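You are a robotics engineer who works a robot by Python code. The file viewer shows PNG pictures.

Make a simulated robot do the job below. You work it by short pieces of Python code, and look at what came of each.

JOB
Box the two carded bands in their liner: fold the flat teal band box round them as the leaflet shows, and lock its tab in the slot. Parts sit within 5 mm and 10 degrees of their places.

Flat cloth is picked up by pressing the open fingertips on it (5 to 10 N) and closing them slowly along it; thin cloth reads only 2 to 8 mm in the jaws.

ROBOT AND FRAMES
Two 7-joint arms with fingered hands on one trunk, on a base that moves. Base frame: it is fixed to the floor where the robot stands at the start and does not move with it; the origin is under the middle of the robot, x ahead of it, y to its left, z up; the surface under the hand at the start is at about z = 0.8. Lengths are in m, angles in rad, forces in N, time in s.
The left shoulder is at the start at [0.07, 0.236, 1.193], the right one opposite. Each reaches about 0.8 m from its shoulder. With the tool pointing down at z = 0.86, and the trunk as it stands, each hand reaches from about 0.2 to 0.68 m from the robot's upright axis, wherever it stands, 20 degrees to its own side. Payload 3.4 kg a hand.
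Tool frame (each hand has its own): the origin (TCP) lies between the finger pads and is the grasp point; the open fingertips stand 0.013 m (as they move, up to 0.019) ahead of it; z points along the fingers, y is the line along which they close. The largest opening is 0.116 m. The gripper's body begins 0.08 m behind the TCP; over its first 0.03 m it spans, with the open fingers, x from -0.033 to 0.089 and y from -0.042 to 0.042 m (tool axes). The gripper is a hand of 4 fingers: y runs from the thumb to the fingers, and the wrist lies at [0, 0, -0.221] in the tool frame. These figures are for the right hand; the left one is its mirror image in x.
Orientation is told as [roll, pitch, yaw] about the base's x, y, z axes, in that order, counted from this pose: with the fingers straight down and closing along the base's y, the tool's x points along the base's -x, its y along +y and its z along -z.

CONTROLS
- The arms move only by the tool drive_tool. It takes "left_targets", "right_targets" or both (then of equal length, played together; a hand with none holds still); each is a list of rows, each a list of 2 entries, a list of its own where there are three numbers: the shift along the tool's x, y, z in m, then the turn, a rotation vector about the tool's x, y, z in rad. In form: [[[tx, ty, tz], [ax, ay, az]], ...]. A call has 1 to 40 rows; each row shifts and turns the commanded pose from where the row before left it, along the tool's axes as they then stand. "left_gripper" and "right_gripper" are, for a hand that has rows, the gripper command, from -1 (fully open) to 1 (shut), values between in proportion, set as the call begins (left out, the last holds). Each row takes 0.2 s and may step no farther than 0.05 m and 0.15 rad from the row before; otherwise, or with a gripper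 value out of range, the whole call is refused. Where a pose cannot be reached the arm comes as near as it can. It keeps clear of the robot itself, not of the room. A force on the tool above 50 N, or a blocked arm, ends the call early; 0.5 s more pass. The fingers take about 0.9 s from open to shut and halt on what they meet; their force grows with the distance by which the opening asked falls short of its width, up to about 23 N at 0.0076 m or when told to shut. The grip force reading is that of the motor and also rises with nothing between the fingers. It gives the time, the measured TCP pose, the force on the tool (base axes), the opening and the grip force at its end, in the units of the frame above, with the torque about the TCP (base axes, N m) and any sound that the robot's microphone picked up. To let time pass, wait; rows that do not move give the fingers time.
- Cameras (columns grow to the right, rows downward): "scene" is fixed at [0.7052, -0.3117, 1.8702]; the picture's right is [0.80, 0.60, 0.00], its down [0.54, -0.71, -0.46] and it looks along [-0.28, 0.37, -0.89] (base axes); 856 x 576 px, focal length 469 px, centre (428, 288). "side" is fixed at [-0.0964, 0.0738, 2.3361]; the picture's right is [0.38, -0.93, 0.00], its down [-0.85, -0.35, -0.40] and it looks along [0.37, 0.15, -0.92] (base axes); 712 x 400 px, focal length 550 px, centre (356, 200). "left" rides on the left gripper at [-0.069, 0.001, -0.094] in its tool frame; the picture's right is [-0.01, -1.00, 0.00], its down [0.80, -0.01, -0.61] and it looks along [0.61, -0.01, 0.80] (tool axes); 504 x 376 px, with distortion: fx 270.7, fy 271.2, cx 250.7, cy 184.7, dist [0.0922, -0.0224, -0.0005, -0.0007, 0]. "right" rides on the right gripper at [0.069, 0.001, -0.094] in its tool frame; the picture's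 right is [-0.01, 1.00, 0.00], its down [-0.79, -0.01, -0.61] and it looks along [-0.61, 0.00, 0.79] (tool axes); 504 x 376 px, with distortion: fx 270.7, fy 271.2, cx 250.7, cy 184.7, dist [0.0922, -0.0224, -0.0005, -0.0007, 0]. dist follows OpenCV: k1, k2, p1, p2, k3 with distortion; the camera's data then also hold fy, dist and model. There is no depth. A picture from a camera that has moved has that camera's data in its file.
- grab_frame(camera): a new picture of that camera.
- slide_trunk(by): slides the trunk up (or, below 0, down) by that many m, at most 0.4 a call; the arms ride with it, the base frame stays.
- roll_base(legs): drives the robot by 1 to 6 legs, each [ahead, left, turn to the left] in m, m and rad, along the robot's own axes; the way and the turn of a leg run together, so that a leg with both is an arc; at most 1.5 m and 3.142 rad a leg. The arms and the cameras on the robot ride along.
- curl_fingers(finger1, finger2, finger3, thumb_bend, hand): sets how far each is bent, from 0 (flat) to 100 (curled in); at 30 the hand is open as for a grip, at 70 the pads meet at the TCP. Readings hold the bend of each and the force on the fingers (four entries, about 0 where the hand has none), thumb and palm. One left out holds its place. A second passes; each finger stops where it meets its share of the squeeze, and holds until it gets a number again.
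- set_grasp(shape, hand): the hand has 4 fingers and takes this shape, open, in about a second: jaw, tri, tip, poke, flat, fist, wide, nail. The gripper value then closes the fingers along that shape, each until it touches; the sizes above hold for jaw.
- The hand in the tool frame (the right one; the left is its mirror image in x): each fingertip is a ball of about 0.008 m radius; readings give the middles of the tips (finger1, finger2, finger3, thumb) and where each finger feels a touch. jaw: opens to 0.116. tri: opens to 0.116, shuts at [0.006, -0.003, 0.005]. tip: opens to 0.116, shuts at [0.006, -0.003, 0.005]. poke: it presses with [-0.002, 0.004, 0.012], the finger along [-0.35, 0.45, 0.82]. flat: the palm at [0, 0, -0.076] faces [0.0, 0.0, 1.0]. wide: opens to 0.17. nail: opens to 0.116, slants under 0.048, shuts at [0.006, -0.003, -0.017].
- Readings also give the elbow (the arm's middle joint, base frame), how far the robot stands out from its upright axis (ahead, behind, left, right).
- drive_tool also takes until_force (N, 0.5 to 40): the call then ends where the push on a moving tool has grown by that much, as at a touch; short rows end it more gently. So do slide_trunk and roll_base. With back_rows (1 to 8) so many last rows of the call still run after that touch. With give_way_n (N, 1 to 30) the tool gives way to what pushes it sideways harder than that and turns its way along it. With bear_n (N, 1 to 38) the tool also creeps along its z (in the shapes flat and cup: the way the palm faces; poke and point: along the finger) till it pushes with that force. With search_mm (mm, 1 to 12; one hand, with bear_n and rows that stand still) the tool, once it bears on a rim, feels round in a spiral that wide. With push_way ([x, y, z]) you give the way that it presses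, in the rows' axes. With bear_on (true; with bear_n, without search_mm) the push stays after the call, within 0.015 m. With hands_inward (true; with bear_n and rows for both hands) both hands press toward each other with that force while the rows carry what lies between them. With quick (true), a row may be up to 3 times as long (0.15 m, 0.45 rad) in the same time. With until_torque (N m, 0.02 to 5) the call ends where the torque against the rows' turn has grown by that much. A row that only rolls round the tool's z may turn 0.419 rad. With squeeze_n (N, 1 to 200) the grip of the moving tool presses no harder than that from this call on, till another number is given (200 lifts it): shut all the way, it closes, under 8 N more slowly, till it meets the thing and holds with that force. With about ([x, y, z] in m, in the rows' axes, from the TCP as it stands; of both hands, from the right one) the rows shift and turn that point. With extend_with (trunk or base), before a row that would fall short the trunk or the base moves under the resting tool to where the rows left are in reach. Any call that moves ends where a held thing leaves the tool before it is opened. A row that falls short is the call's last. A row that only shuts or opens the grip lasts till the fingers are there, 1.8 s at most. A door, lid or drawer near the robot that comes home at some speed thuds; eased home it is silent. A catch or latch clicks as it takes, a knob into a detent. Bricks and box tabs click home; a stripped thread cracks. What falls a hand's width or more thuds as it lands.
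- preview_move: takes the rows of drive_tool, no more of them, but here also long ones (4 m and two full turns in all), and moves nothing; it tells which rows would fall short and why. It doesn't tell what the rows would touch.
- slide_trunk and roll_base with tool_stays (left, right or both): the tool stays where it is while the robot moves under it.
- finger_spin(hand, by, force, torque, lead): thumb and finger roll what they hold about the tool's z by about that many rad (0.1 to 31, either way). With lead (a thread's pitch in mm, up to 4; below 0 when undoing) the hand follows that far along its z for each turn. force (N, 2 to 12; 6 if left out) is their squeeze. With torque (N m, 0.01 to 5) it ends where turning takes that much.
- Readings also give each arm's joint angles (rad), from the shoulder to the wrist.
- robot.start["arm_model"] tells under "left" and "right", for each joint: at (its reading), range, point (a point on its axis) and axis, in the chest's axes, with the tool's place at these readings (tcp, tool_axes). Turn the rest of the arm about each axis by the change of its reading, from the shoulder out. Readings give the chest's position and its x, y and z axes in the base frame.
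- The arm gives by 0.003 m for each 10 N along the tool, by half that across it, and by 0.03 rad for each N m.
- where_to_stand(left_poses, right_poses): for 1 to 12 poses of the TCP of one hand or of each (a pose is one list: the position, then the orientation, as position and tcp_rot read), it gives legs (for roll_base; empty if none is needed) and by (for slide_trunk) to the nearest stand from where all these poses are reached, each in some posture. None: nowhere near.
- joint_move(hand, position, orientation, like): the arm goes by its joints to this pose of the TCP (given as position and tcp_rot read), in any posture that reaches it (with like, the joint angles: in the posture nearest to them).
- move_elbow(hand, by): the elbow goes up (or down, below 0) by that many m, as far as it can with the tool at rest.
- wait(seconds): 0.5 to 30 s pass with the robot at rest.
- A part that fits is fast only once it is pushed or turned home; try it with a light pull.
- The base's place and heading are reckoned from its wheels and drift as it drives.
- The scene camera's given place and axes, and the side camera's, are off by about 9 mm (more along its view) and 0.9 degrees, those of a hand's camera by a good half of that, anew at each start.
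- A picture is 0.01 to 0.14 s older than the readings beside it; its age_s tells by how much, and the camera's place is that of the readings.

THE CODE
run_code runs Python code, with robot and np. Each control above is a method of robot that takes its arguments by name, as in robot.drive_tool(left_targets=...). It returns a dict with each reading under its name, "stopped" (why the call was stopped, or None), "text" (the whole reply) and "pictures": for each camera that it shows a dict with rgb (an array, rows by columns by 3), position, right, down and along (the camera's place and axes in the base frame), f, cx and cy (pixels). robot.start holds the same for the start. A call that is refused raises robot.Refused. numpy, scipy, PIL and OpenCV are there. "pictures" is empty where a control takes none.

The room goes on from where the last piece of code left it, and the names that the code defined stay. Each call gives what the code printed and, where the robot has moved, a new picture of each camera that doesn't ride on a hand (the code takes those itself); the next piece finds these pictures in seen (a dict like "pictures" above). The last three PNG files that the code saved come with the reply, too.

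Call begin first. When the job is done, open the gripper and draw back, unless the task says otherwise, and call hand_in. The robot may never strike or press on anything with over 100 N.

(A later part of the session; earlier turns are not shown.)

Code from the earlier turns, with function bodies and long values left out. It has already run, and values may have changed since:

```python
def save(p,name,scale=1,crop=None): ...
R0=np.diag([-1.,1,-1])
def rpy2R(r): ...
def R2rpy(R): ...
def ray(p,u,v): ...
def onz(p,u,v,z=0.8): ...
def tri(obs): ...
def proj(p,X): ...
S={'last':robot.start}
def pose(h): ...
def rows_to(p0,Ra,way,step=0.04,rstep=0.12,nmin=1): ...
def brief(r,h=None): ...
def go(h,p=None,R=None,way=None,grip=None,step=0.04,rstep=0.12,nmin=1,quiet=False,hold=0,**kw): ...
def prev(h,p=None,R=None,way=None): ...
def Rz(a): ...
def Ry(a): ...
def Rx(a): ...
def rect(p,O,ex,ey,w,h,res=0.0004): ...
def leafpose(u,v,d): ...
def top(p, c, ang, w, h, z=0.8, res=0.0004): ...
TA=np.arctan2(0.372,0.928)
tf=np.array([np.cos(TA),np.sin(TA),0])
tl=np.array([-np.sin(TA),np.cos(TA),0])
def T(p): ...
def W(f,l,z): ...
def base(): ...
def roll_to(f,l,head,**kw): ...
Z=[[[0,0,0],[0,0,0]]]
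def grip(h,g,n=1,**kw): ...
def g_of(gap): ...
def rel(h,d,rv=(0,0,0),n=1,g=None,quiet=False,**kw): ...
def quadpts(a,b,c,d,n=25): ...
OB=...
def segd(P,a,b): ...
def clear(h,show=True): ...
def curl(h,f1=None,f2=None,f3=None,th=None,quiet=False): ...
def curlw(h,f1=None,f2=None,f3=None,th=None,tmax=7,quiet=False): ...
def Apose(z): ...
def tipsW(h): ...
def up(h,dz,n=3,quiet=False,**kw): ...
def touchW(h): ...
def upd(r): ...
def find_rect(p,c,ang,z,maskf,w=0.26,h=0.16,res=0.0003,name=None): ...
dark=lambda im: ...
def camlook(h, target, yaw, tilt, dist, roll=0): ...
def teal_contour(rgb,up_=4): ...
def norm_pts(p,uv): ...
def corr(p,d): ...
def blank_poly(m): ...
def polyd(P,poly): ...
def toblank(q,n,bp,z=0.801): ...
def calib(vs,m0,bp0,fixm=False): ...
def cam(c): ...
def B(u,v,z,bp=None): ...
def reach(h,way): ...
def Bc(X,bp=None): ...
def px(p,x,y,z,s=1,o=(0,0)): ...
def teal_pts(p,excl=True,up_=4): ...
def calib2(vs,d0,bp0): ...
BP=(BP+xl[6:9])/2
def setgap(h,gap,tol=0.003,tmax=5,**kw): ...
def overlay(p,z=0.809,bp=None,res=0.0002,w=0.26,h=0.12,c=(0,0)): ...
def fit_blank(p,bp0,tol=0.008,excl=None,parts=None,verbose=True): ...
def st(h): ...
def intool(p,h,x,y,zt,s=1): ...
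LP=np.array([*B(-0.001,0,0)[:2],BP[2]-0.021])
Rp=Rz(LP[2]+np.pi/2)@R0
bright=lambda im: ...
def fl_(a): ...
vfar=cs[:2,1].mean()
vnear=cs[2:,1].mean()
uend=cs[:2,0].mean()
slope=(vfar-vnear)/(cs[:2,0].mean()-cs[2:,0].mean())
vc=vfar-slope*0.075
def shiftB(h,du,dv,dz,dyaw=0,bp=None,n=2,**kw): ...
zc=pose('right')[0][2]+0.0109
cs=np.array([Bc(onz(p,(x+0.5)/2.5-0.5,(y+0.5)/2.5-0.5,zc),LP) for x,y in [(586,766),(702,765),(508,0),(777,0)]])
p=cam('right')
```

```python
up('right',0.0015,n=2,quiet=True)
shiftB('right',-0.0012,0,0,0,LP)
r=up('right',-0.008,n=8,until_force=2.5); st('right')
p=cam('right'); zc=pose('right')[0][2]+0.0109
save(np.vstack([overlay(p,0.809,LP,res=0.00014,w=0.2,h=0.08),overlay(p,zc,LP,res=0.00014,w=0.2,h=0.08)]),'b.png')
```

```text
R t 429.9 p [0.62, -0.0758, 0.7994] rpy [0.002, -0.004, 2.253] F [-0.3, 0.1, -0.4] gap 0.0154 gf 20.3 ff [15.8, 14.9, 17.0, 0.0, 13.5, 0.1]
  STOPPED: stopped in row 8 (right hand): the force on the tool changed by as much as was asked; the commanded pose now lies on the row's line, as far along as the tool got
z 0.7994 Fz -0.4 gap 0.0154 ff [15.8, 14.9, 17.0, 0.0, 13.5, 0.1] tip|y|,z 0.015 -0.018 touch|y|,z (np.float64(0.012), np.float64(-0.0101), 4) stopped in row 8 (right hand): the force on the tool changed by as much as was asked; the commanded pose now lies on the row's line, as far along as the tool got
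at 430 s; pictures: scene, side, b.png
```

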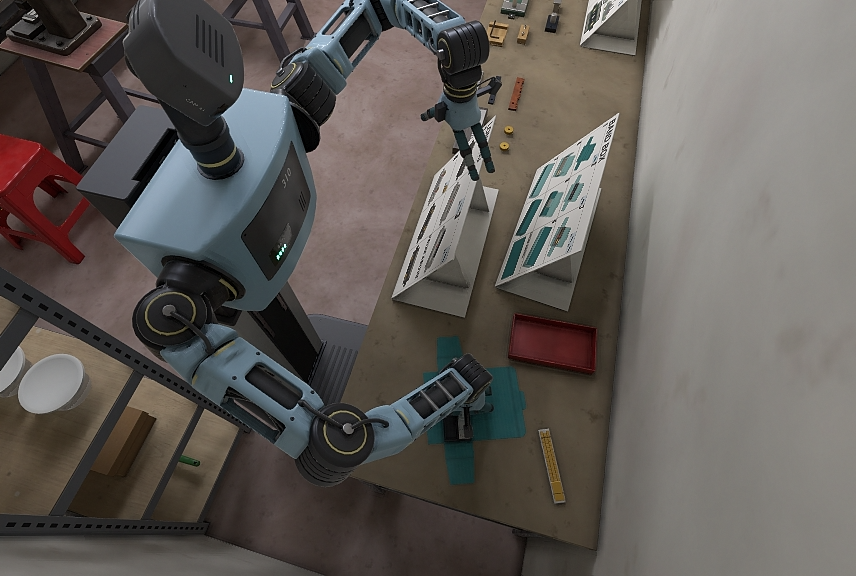

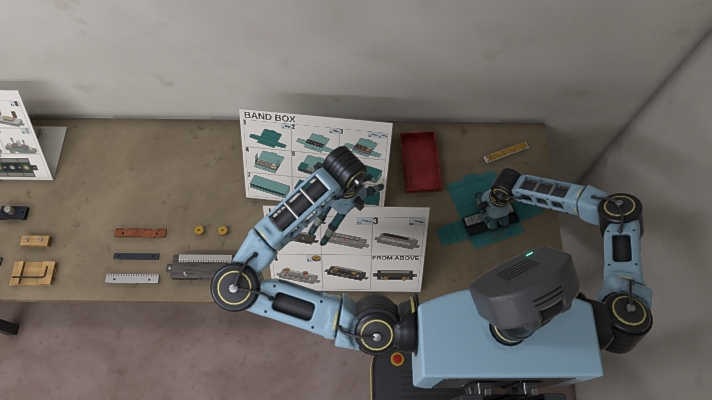

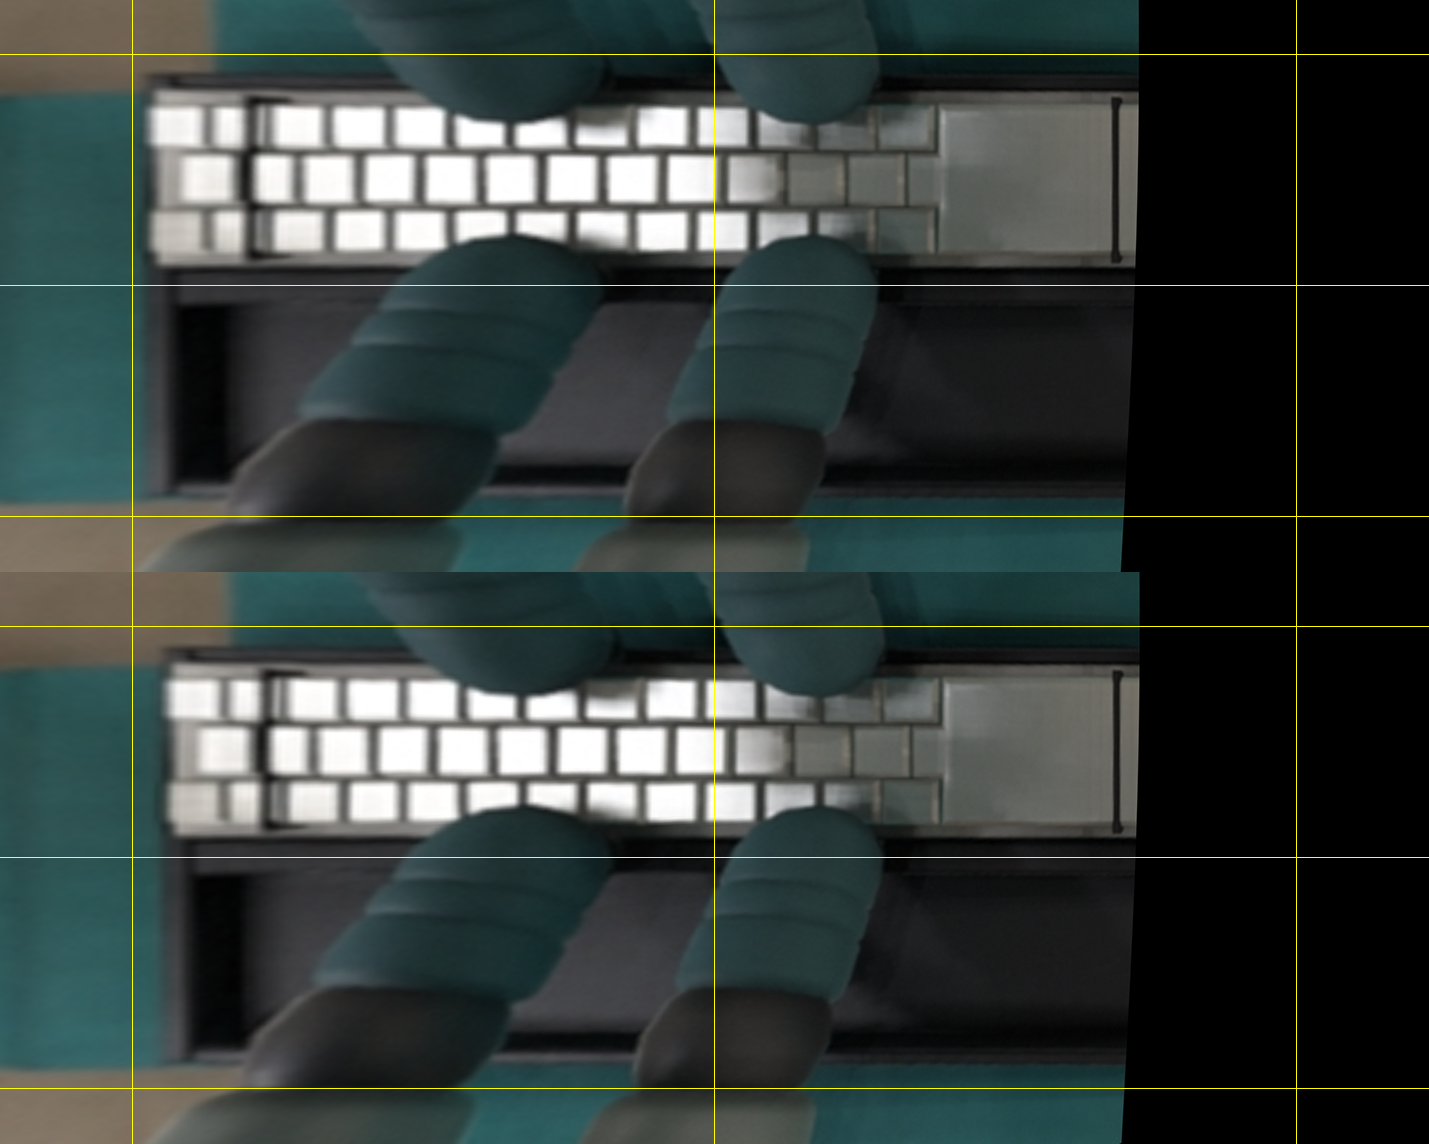

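```python
up('right',0.001,n=1,quiet=True)
r=grip('right',g_of(0.024),n=2); st('right')
up('right',0.03,n=4,quiet=True)
go('right',B(0,-0.02,0.91),Rz(BP[2])@R0@Ry(0.3),quiet=True)
upd(robot.set_grasp(shape='wide',hand='right'))
p=cam('right'); bp=fit_blank(p,BP)
save(overlay(p,0.809,bp,res=0.00016,w=0.22,h=0.1),'a.png')
GC=W(0.763,-0.354,0.8)
save(top(p,GC,BP[2],0.24,0.1,z=0.806,res=0.0002),'b.png')
r=robot.where_to_stand(right_poses=[[*map(float,GC[:2]),0.794,0,0,float(BP[2]+np.pi/2)],[*map(float,B(0,-0.015,0.8)),0,0,float(BP[2]+np.pi/2)]]); print(r['text'])
print(S['last']['chest position'])
```

```text
z 0.7997 Fz -0.2 gap 0.0237 ff [0.2, 0.0, 0.0, 0.0, 0.0, 0.0] tip|y|,z 0.0197 -0.017 touch|y|,z (np.float64(0.0167), np.float64(-0.0087), 1) 
blank [ 0.6062 -0.0835  0.7127] shift [0.0006 0.0003] 0.0033 n 458 rms 0.1
legs: [[0.15, 0.0, 0.0], [0.0, 0.0, 0.262]]
by: -0.1
[0.1254, -0.1346, 1.2716]
at 437 s; pictures: scene, side, a.png, b.png
```

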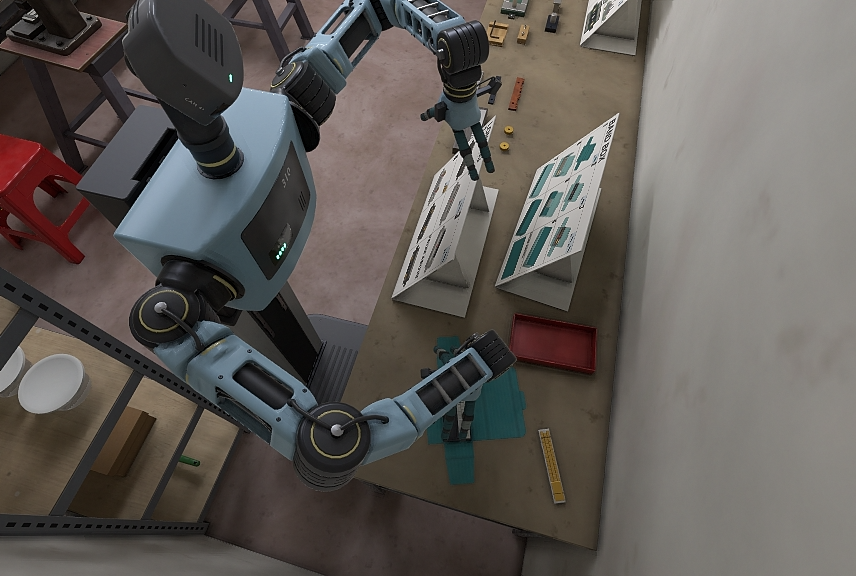

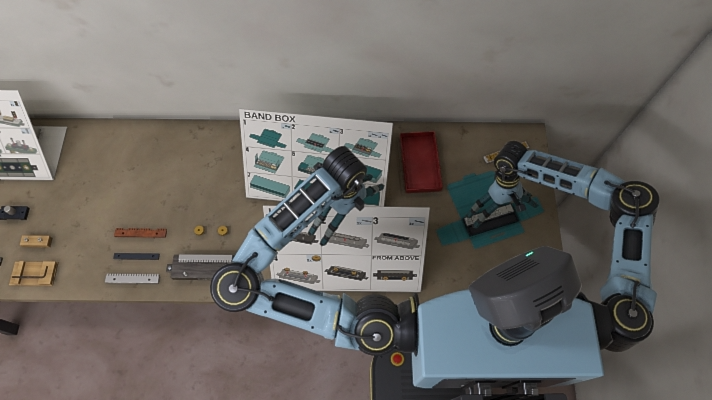

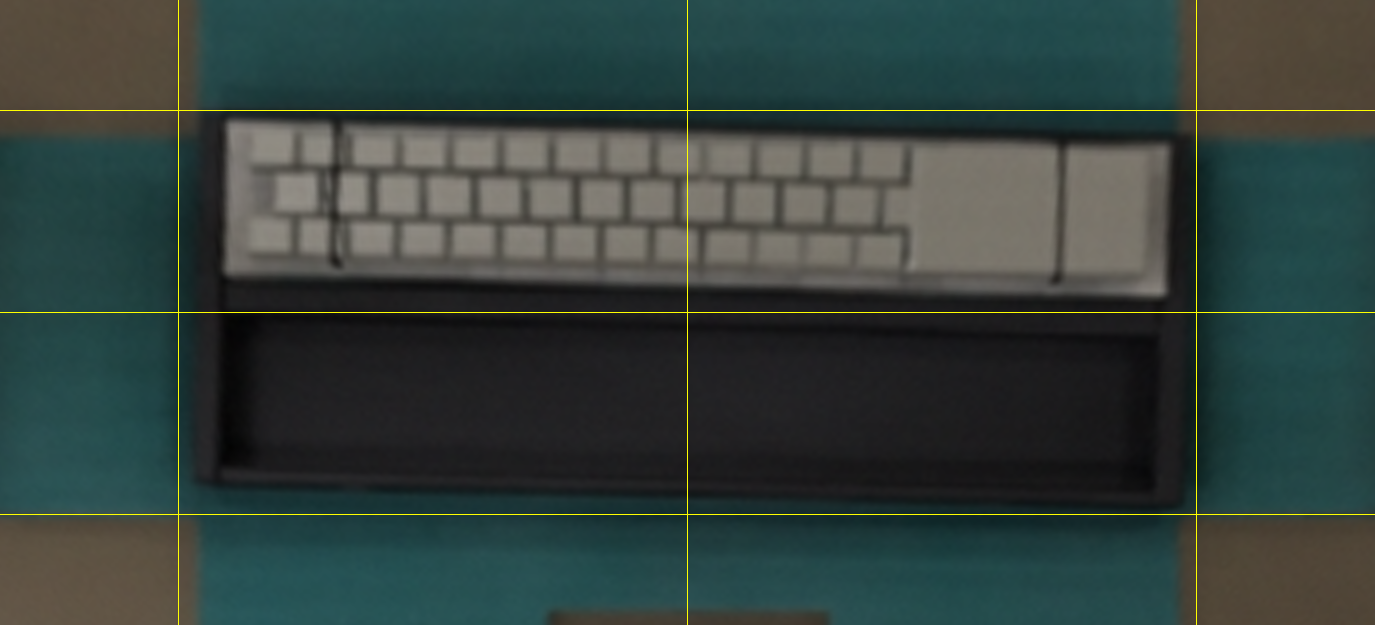

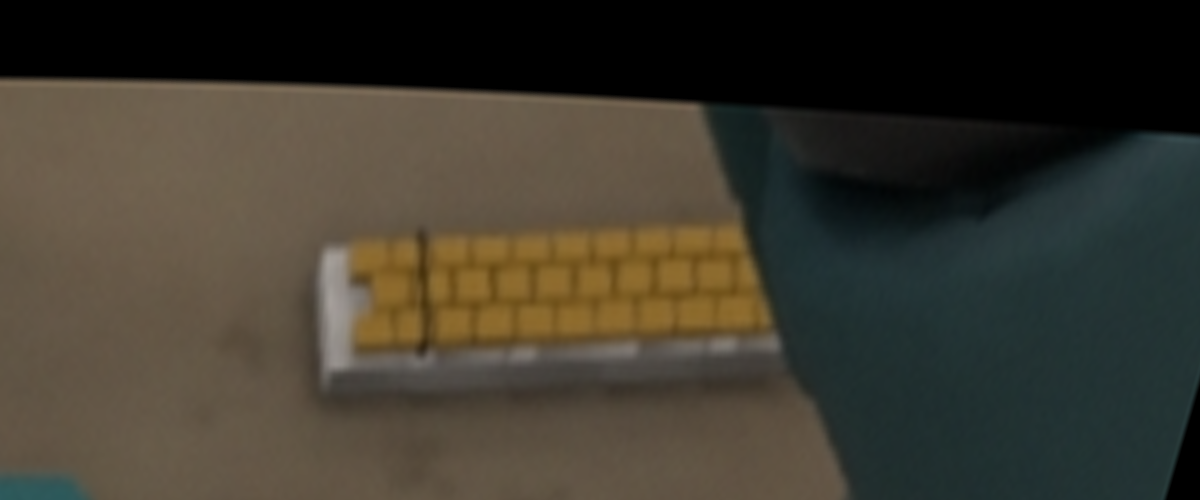

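```python
up('right',0.03,n=1,quiet=True)
roll_to(0.195,-0.125,TA); clear('left'); clear('right')
GC=W(0.762,-0.374,0); gang=BP[2]+0.06
Rg=Rz(gang+np.pi/2)@R0
print(reach('right',[(GC+[0,0,0.86],Rg),(GC+[0,0,0.793],Rg)]))
f_,l_=fl_(gang)
go('right',GC-l_*0.04+[0,0,0.86],Rg,hold=1); clear('right')
p=cam('right'); save(top(p,GC,gang,0.22,0.08,z=0.806,res=0.00016),'a.png')
```

```text
L t 440.4 p [0.4455, 0.3612, 1.158] rpy [-0.003, 0.003, 1.179] F [0.2, 0.9, 0.1] gap 0.1697 gf 0.1 ff [0.0, 0.1, 0.1, 0.0, 0.1, 0.0]
R t 440.4 p [0.6936, -0.0052, 0.9412] rpy [-0.004, 0.297, 0.707] F [0.3, -0.1, -0.3] gap 0.1696 gf 0.1 ff [0.1, 0.0, 0.0, 0.1, 0.1, 0.0]
base [ 0.2241 -0.0431  0.383 ] [ 0.192 -0.123  0.   ]
left clear {'jig': (0.133, 'hand'), 'bb': (0.187, 'hand'), 'wallR': (0.801, 'upper'), 'wallB': (0.25, 'cam')} elbow [0.332 0.374 1.311] tcp [0.548 0.17  1.158]
right clear {'jig': (0.216, 'cam'), 'bb': (0.2, 'wrist'), 'wallR': (0.205, 'elbow'), 'wallB': (0.11, 'wrist')} elbow [ 0.52  -0.467  1.25 ] tcp [ 0.642 -0.263  0.941]
True
R t 444.0 p [0.8745, -0.093, 0.8601] rpy [-0.007, 0.002, 2.348] F [-7.3, -3.2, 1.0] gap 0.167 gf 0.1 ff [0.0, 0.0, 0.0, 0.1, 7.8, 0.1]
right clear {'jig': (0.336, 'upper'), 'bb': (0.365, 'wrist'), 'wallR': (0.192, 'elbow'), 'wallB': (0.037, 'wrist')} elbow [ 0.504 -0.48   1.203] tcp [ 0.777 -0.412  0.86 ]
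at 444 s; pictures: scene, side, a.png
```

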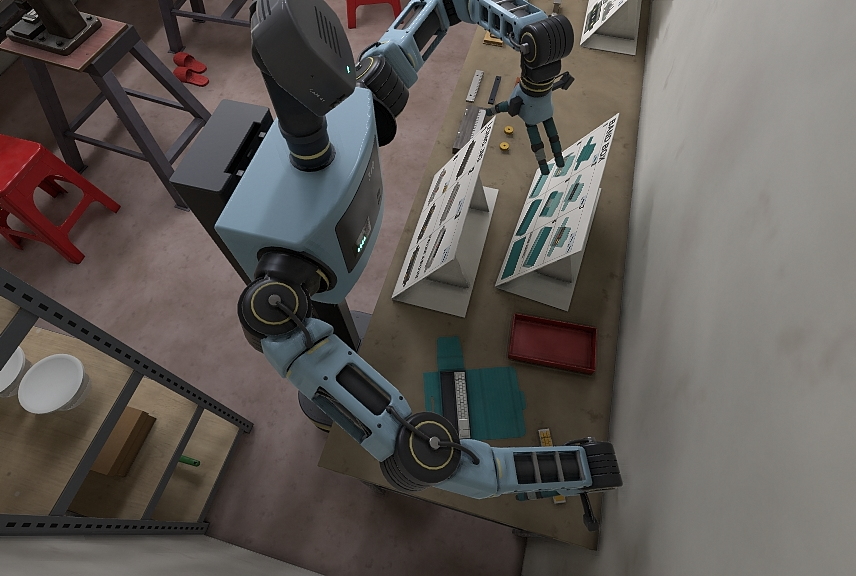

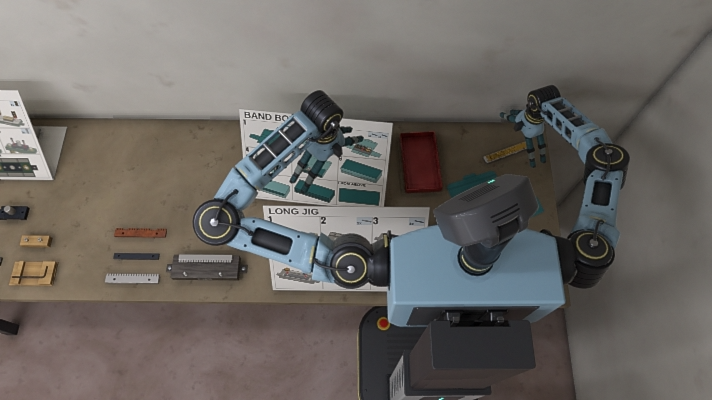

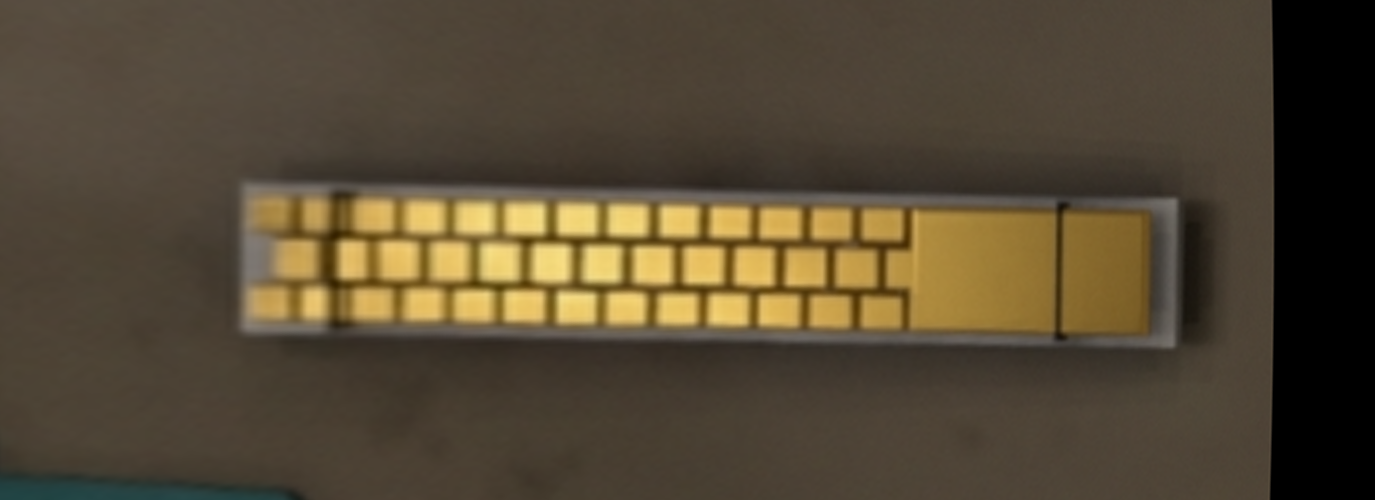

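```python
p0,Ra=pose('right'); go('right',p0-tf*0.025,Ra)
upd(robot.set_grasp(shape='nail',hand='right'))
r=setgap('right',0.036)
def clear(h,show=True):
    r=S['last']; p,R=pose(h); el=np.array(r[h+'_elbow']); wr=p-0.221*R[:,2]
    C=np.array(r['chest axes']); sh=np.array(r['chest position'])+C[0]*0.066+C[1]*(0.236 if h=='left' else -0.236)
    cm=p+R@np.array([-0.075 if h=='left' else 0.075,0,-0.1])
    caps={'upper':(sh,el,0.05),'elbow':(el,el,0.068),'fore':(el,wr,0.048),'wrist':(wr,wr,0.062),'hand':(wr,p-0.08*R[:,2],0.05),'cam':(cm,cm,0.025)}
    for i,t in enumerate(tipsW(h)): caps['f%d'%i]=(t,t,0.012)
    out={}
    for o,P in OB.items():
        out[o]=min((round(segd(P,a,b)-rad,3),k) for k,(a,b,rad) in caps.items())
    out['wallR']=min((round(min(a@tl,b@tl)-rad+0.76,3),k) for k,(a,b,rad) in caps.items())
    out['wallB']=min((round(0.872-max(a@tf,b@tf)-rad,3),k) for k,(a,b,rad) in caps.items())
    if show: print(h,'clear',{k:(float(v[0]),v[1]) for k,v in out.items()},'elbow',T(el),'tcp',T(p))
    return min(v[0] for v in out.values())
GC=GC-l_*((709-687.5)*0.00016)-f_*((265-250)*0.00016); gang-=0.016
Rg=Rz(gang+np.pi/2)@R0
go('right',GC+[0,0,0.812],Rg,step=0.015,hold=1); clear('right')
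p=cam('right'); save(p,'a.png',2)
```

```text
R t 445.0 p [0.8538, -0.1012, 0.8595] rpy [0.0, -0.001, 2.342] F [-0.5, -0.4, 0.6] gap 0.1696 gf 0.0 ff [0.0, 0.0, 0.1, 0.0, 0.0, 0.0]
R t 449.2 p [0.8456, -0.0679, 0.8125] rpy [-0.005, -0.001, 2.326] F [0.9, 0.1, -0.5] gap 0.0362 gf 0.0 ff [0.0, 0.0, 0.0, 0.1, 0.1, 0.0]
right clear {'jig': (0.326, 'upper'), 'bb': (0.332, 'wrist'), 'wallR': (0.23, 'elbow'), 'wallB': (0.051, 'wrist')} elbow [ 0.502 -0.462  1.181] tcp [ 0.76  -0.378  0.812]
at 449 s; pictures: scene, side, a.png
```

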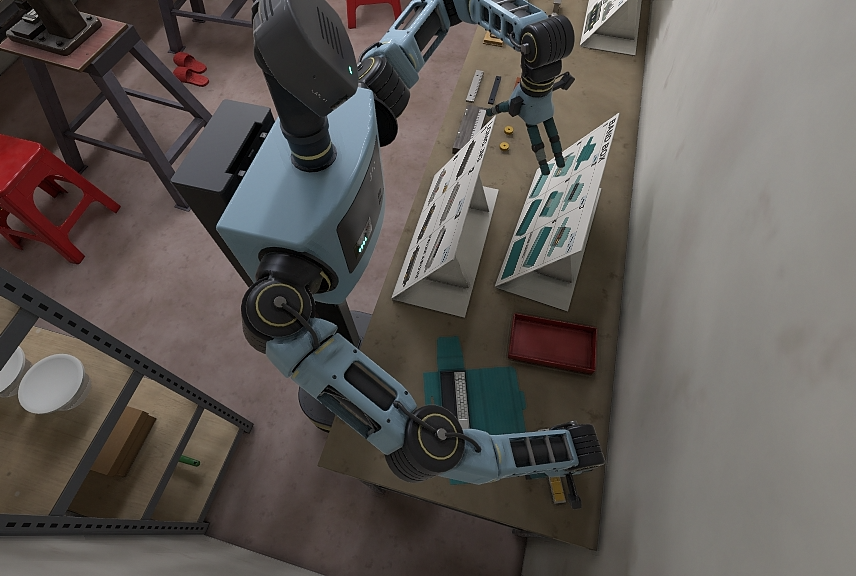

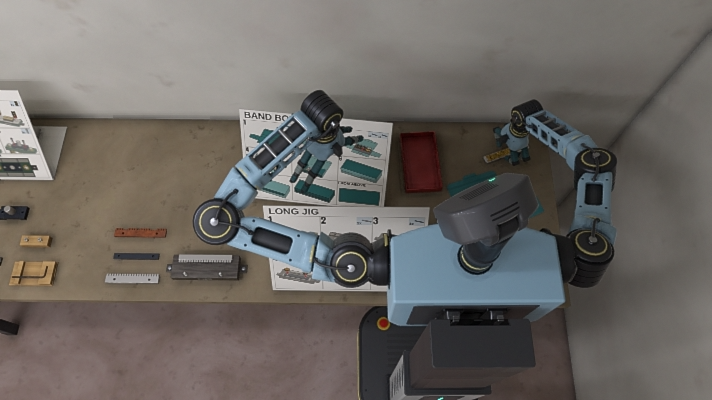

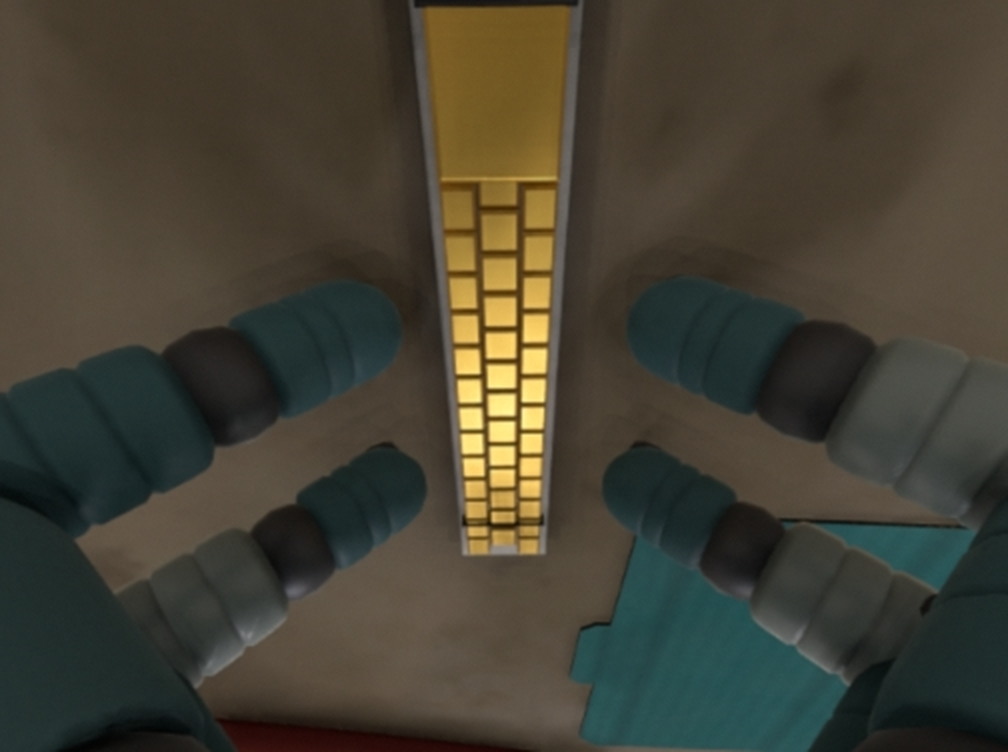

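```python
rel('right',[0,-0.0025,0.0195],n=4,quiet=True); r=grip('right',g_of(0.036),n=1); st('right')
r=grip('right',1,n=5,squeeze_n=20); st('right')
for i in range(8):
    if r['stopped'] or min(np.array(r['right_finger forces'])[[0,1,2,4]])>6: break
    r=upd(robot.drive_tool(right_targets=[[[0,0,-0.0005],[0,0,0]]]+Z*4)); st('right')
zg=r['right_position'][2]
```

```text
z 0.7936 Fz 1.1 gap 0.0361 ff [0.0, 0.1, 0.2, 0.0, 0.4, 0.0] tip|y|,z 0.0247 -0.0172 touch|y|,z (np.float64(0.0245), np.float64(-0.0072), 1) 
z 0.7935 Fz 3.7 gap 0.0164 ff [3.1, 3.3, 3.1, 0.0, 2.2, 0.0] tip|y|,z 0.0148 -0.0187 touch|y|,z (np.float64(0.0103), np.float64(-0.0144), 4) 
z 0.7936 Fz 3.1 gap 0.0163 ff [3.5, 3.2, 3.1, 0.0, 2.4, 0.0] tip|y|,z 0.0148 -0.0183 touch|y|,z (np.float64(0.01), np.float64(-0.0143), 4) 
z 0.7938 Fz 2.7 gap 0.0162 ff [3.3, 3.1, 2.8, 0.0, 2.2, 0.0] tip|y|,z 0.0148 -0.0183 touch|y|,z (np.float64(0.01), np.float64(-0.0136), 4) 
z 0.7938 Fz 2.8 gap 0.0162 ff [3.1, 2.9, 3.4, 0.0, 3.2, 0.1] tip|y|,z 0.0148 -0.0183 touch|y|,z (np.float64(0.0104), np.float64(-0.0133), 4) 
z 0.7956 Fz 2.0 gap 0.0149 ff [6.5, 6.4, 6.8, 0.1, 6.4, 0.0] tip|y|,z 0.0146 -0.0185 touch|y|,z (np.float64(0.0108), np.float64(-0.0111), 4)
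at 457 s; pictures: scene, side
```

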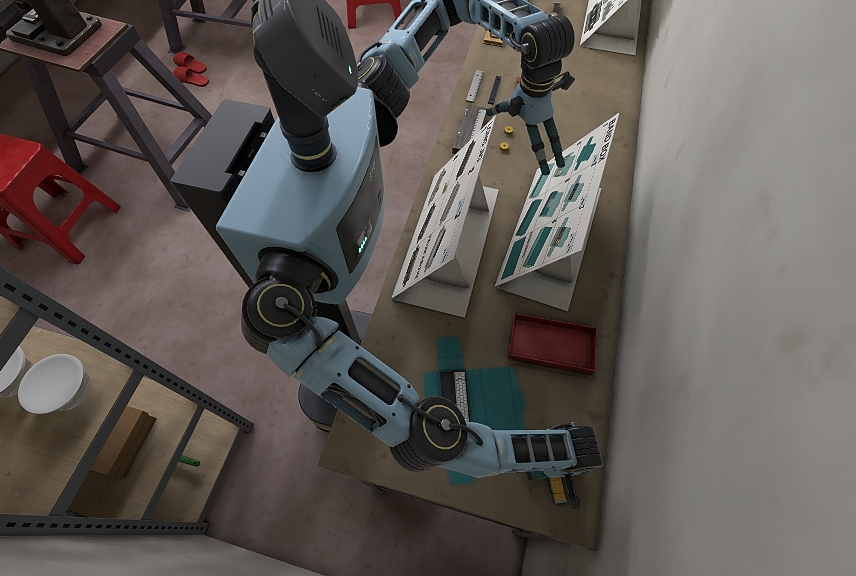

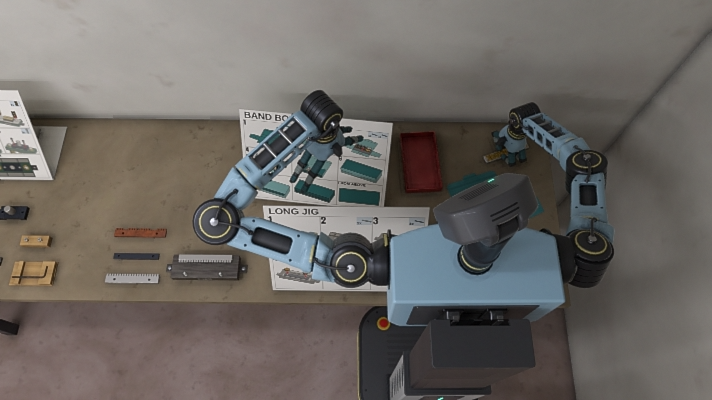

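```python
r=up('right',0.0025,n=5,quiet=True); st('right')
r=up('right',0.005,n=4,quiet=True); st('right')
if not r['stopped']:
    r=go('right',B(0,0.066,0.8035,LP),Rp,step=0.006,rstep=0.02,quiet=True); st('right')
if not r['stopped']:
    r=go('right',way=[(B(0,0.064,0.815,LP),Rp),(B(0,-0.0147,0.815,LP),Rp)],step=0.005,hold=1,quiet=True); st('right')
p=cam('right'); zc=pose('right')[0][2]+0.0106
save(np.vstack([overlay(p,0.809,LP,res=0.00014,w=0.2,h=0.08),overlay(p,zc,LP,res=0.00014,w=0.2,h=0.08)]),'b.png'); clear('right')
```

```text
z 0.7966 Fz -0.5 gap 0.0144 ff [13.7, 11.7, 13.7, 0.0, 12.8, 0.0] tip|y|,z 0.0135 -0.0191 touch|y|,z (np.float64(0.0107), np.float64(-0.011), 4) 
z 0.8 Fz -0.7 gap 0.0143 ff [13.7, 11.6, 13.5, 0.0, 12.8, 0.0] tip|y|,z 0.0135 -0.0191 touch|y|,z (np.float64(0.0107), np.float64(-0.0111), 4) 
z 0.8045 Fz -1.0 gap 0.0139 ff [16.1, 12.3, 11.5, 0.1, 16.9, 0.0] tip|y|,z 0.0134 -0.0188 touch|y|,z (np.float64(0.011), np.float64(-0.0107), 4) 
z 0.8156 Fz -0.7 gap 0.0144 ff [16.0, 12.0, 13.5, 0.0, 15.2, 0.0] tip|y|,z 0.0136 -0.0188 touch|y|,z (np.float64(0.0109), np.float64(-0.0106), 4) 
right clear {'jig': (0.179, 'wrist'), 'bb': (0.3, 'wrist'), 'wallR': (0.135, 'elbow'), 'wallB': (0.294, 'wrist')} elbow [ 0.448 -0.557  1.203] tcp [ 0.515 -0.31   0.816]
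at 471 s; pictures: scene, side, b.png
```

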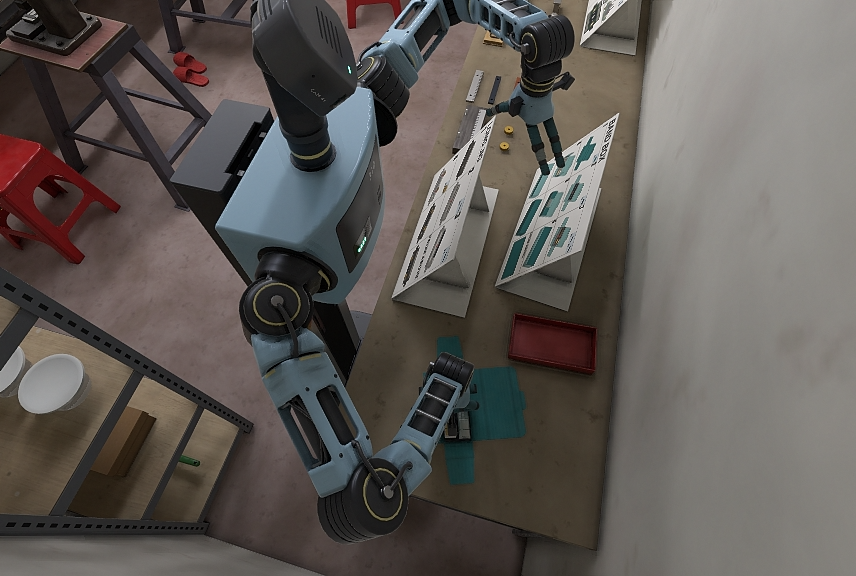

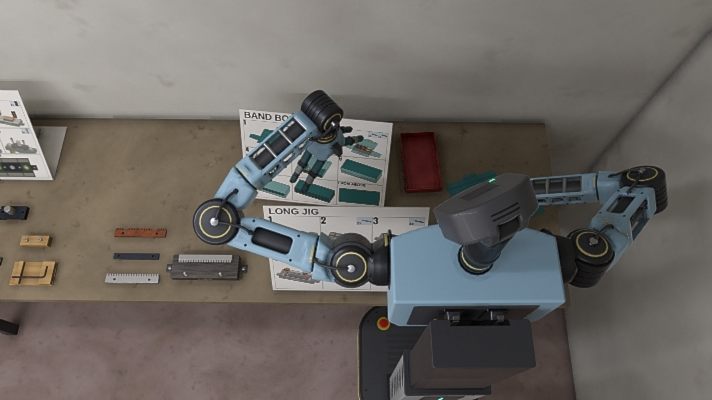

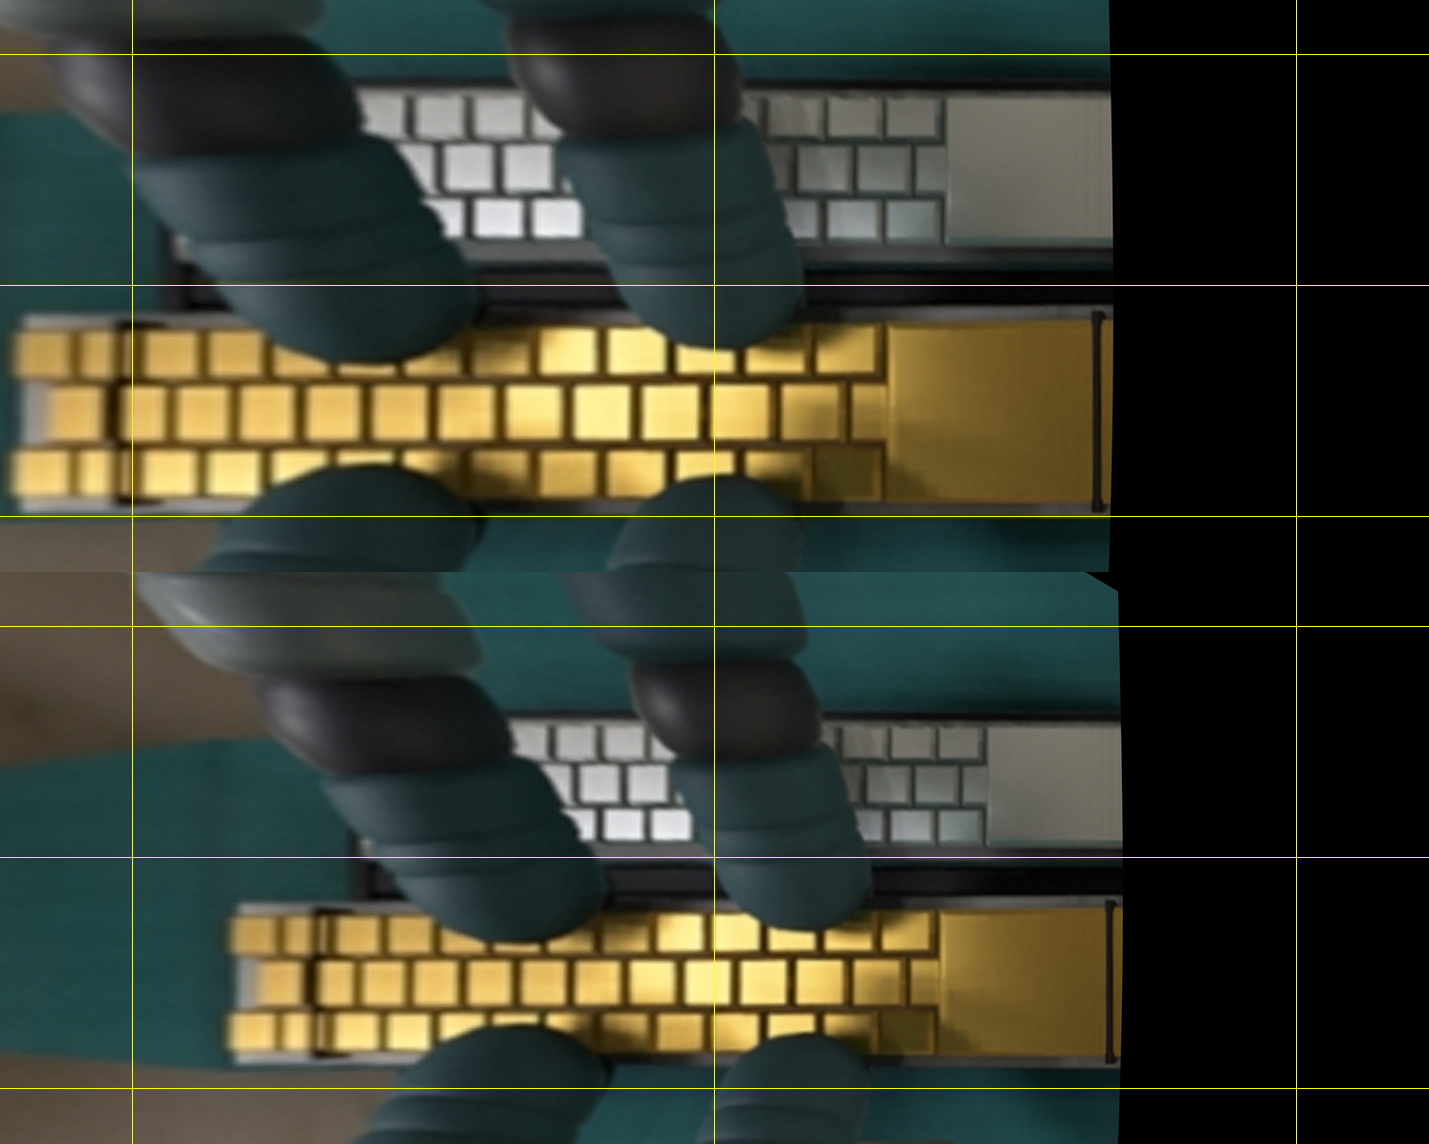

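```python
shiftB('right',-0.005,0.0034,-0.004,0,LP,n=5); st('right')
p=cam('right'); zc=pose('right')[0][2]+0.0106
save(np.vstack([overlay(p,0.809,LP,res=0.00014,w=0.2,h=0.08),overlay(p,zc,LP,res=0.00014,w=0.2,h=0.08),overlay(p,zc-0.0065,LP,res=0.00014,w=0.2,h=0.08)]),'b.png')
```

```text
z 0.8111 Fz -0.4 gap 0.0144 ff [16.0, 12.1, 13.5, 0.0, 15.4, 0.1] tip|y|,z 0.0136 -0.0188 touch|y|,z (np.float64(0.0109), np.float64(-0.0109), 4)
at 472 s; pictures: scene, side, b.png
```

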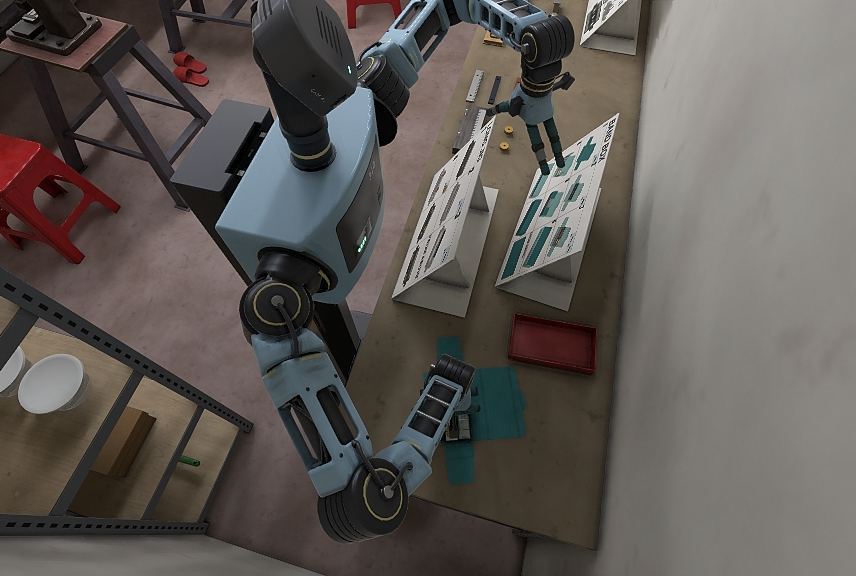

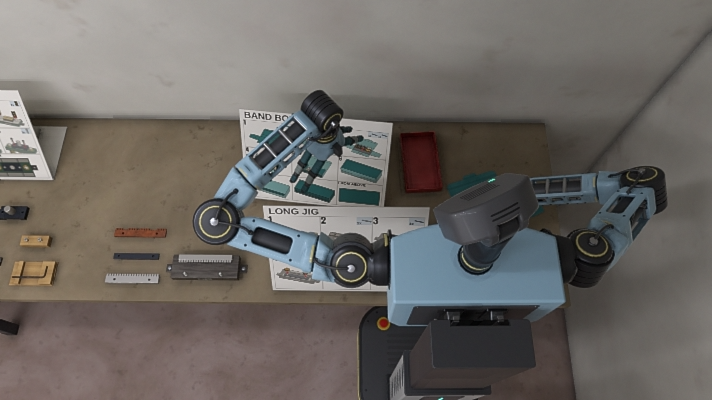

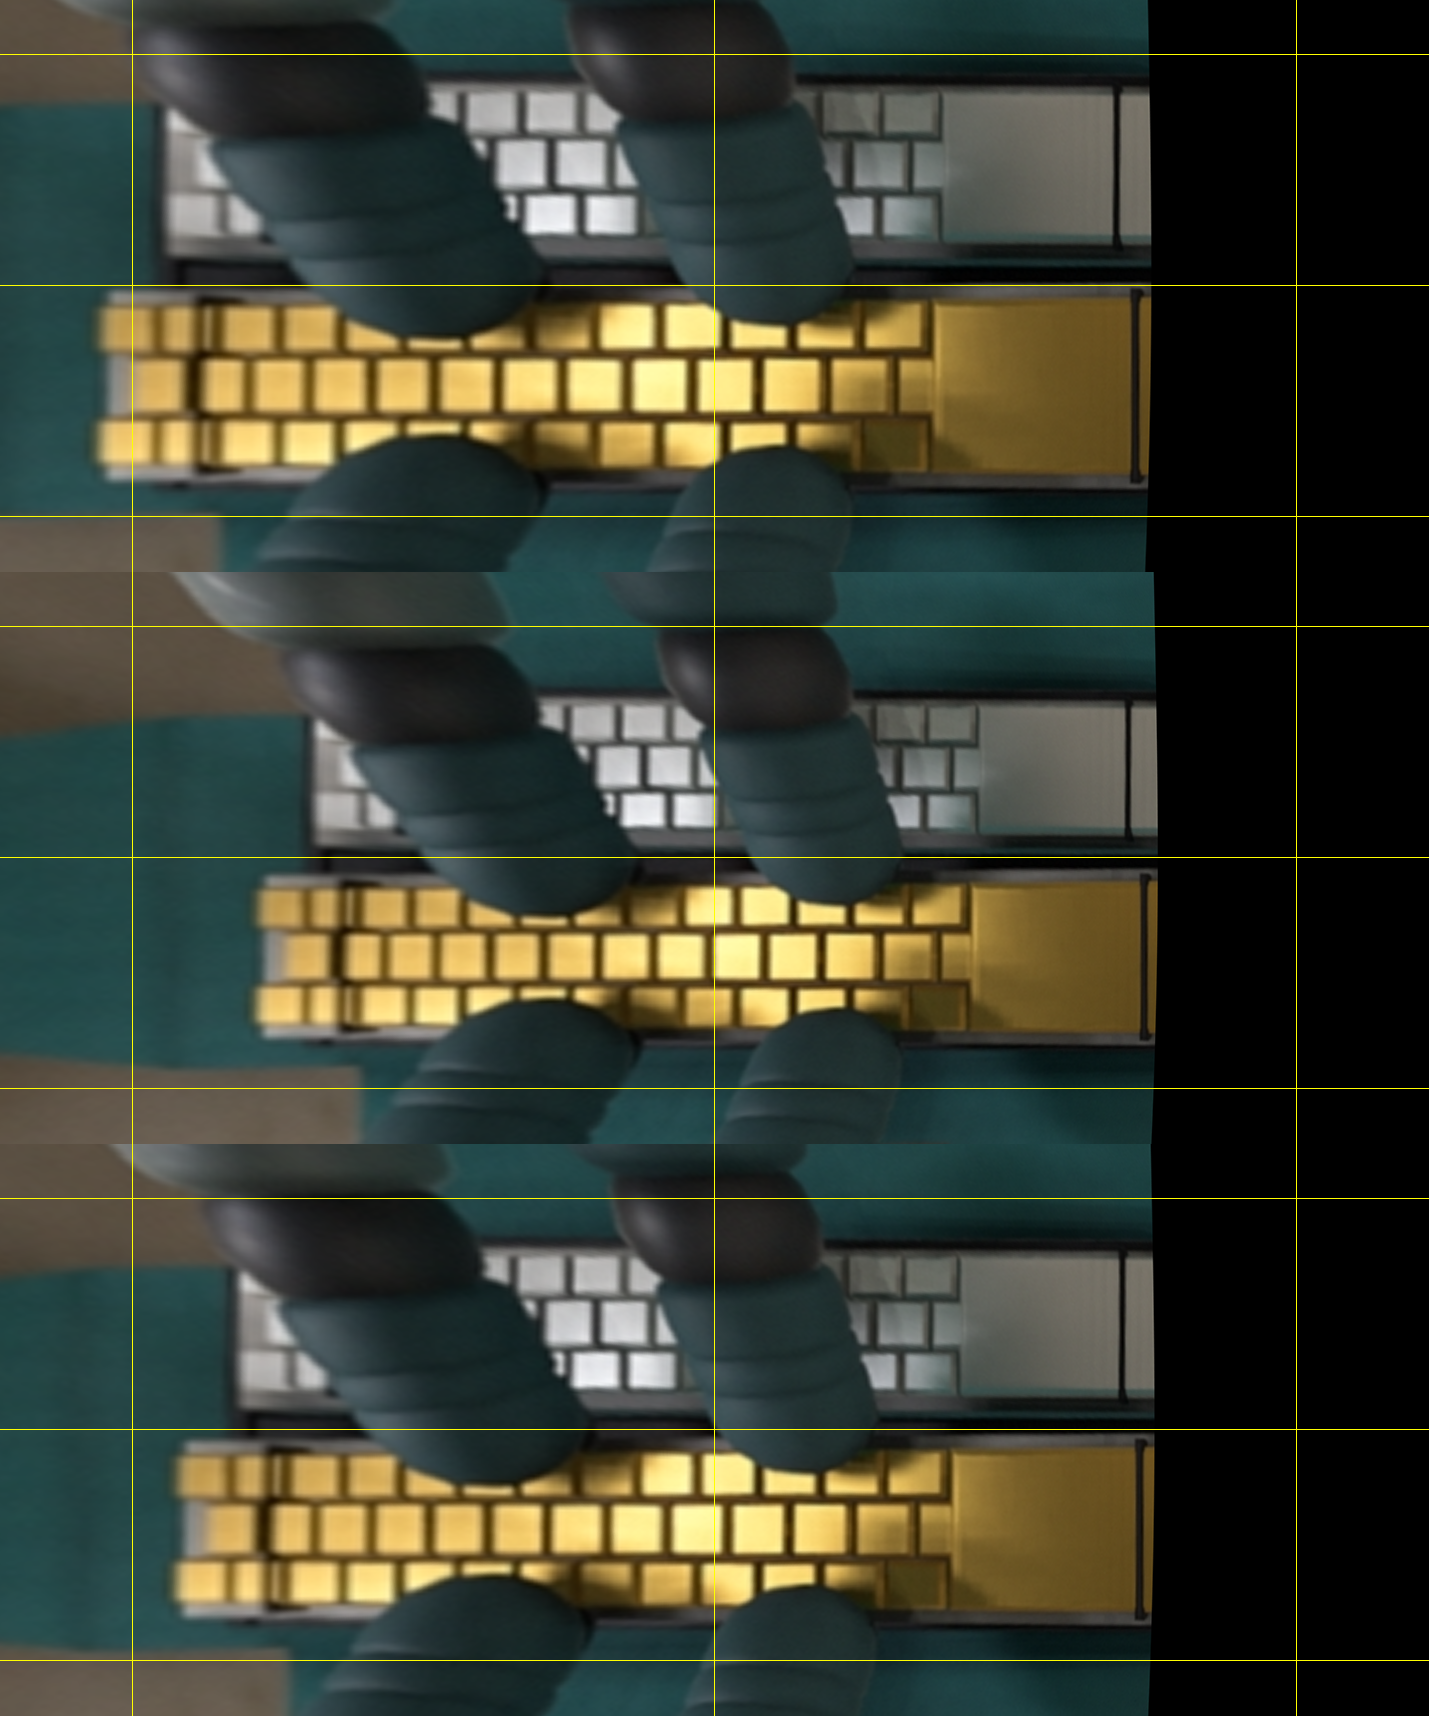

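```python
shiftB('right',0.0028,0.0003,0,0,LP,n=2)
r=up('right',-0.014,n=14,until_force=2.5); st('right')
p=cam('right'); zc=pose('right')[0][2]+0.0106
save(np.vstack([overlay(p,0.809,LP,res=0.00014,w=0.2,h=0.08),overlay(p,zc,LP,res=0.00014,w=0.2,h=0.08)]),'b.png')
```

```text
R t 476.3 p [0.5995, -0.0948, 0.8025] rpy [-0.001, 0.004, 2.257] F [-0.3, -0.4, -1.6] gap 0.0144 gf 20.0 ff [14.5, 14.3, 13.9, 0.0, 15.6, 0.0]
  STOPPED: stopped in row 12 (right hand): the force on the tool changed by as much as was asked; the commanded pose now lies on the row's line, as far along as the tool got
z 0.8025 Fz -1.6 gap 0.0144 ff [14.5, 14.3, 13.9, 0.0, 15.6, 0.0] tip|y|,z 0.0138 -0.0187 touch|y|,z (np.float64(0.0108), np.float64(-0.0101), 4) stopped in row 12 (right hand): the force on the tool changed by as much as was asked; the commanded pose now lies on the row's line, as far along as the tool got
at 476 s; pictures: scene, side, b.png
```

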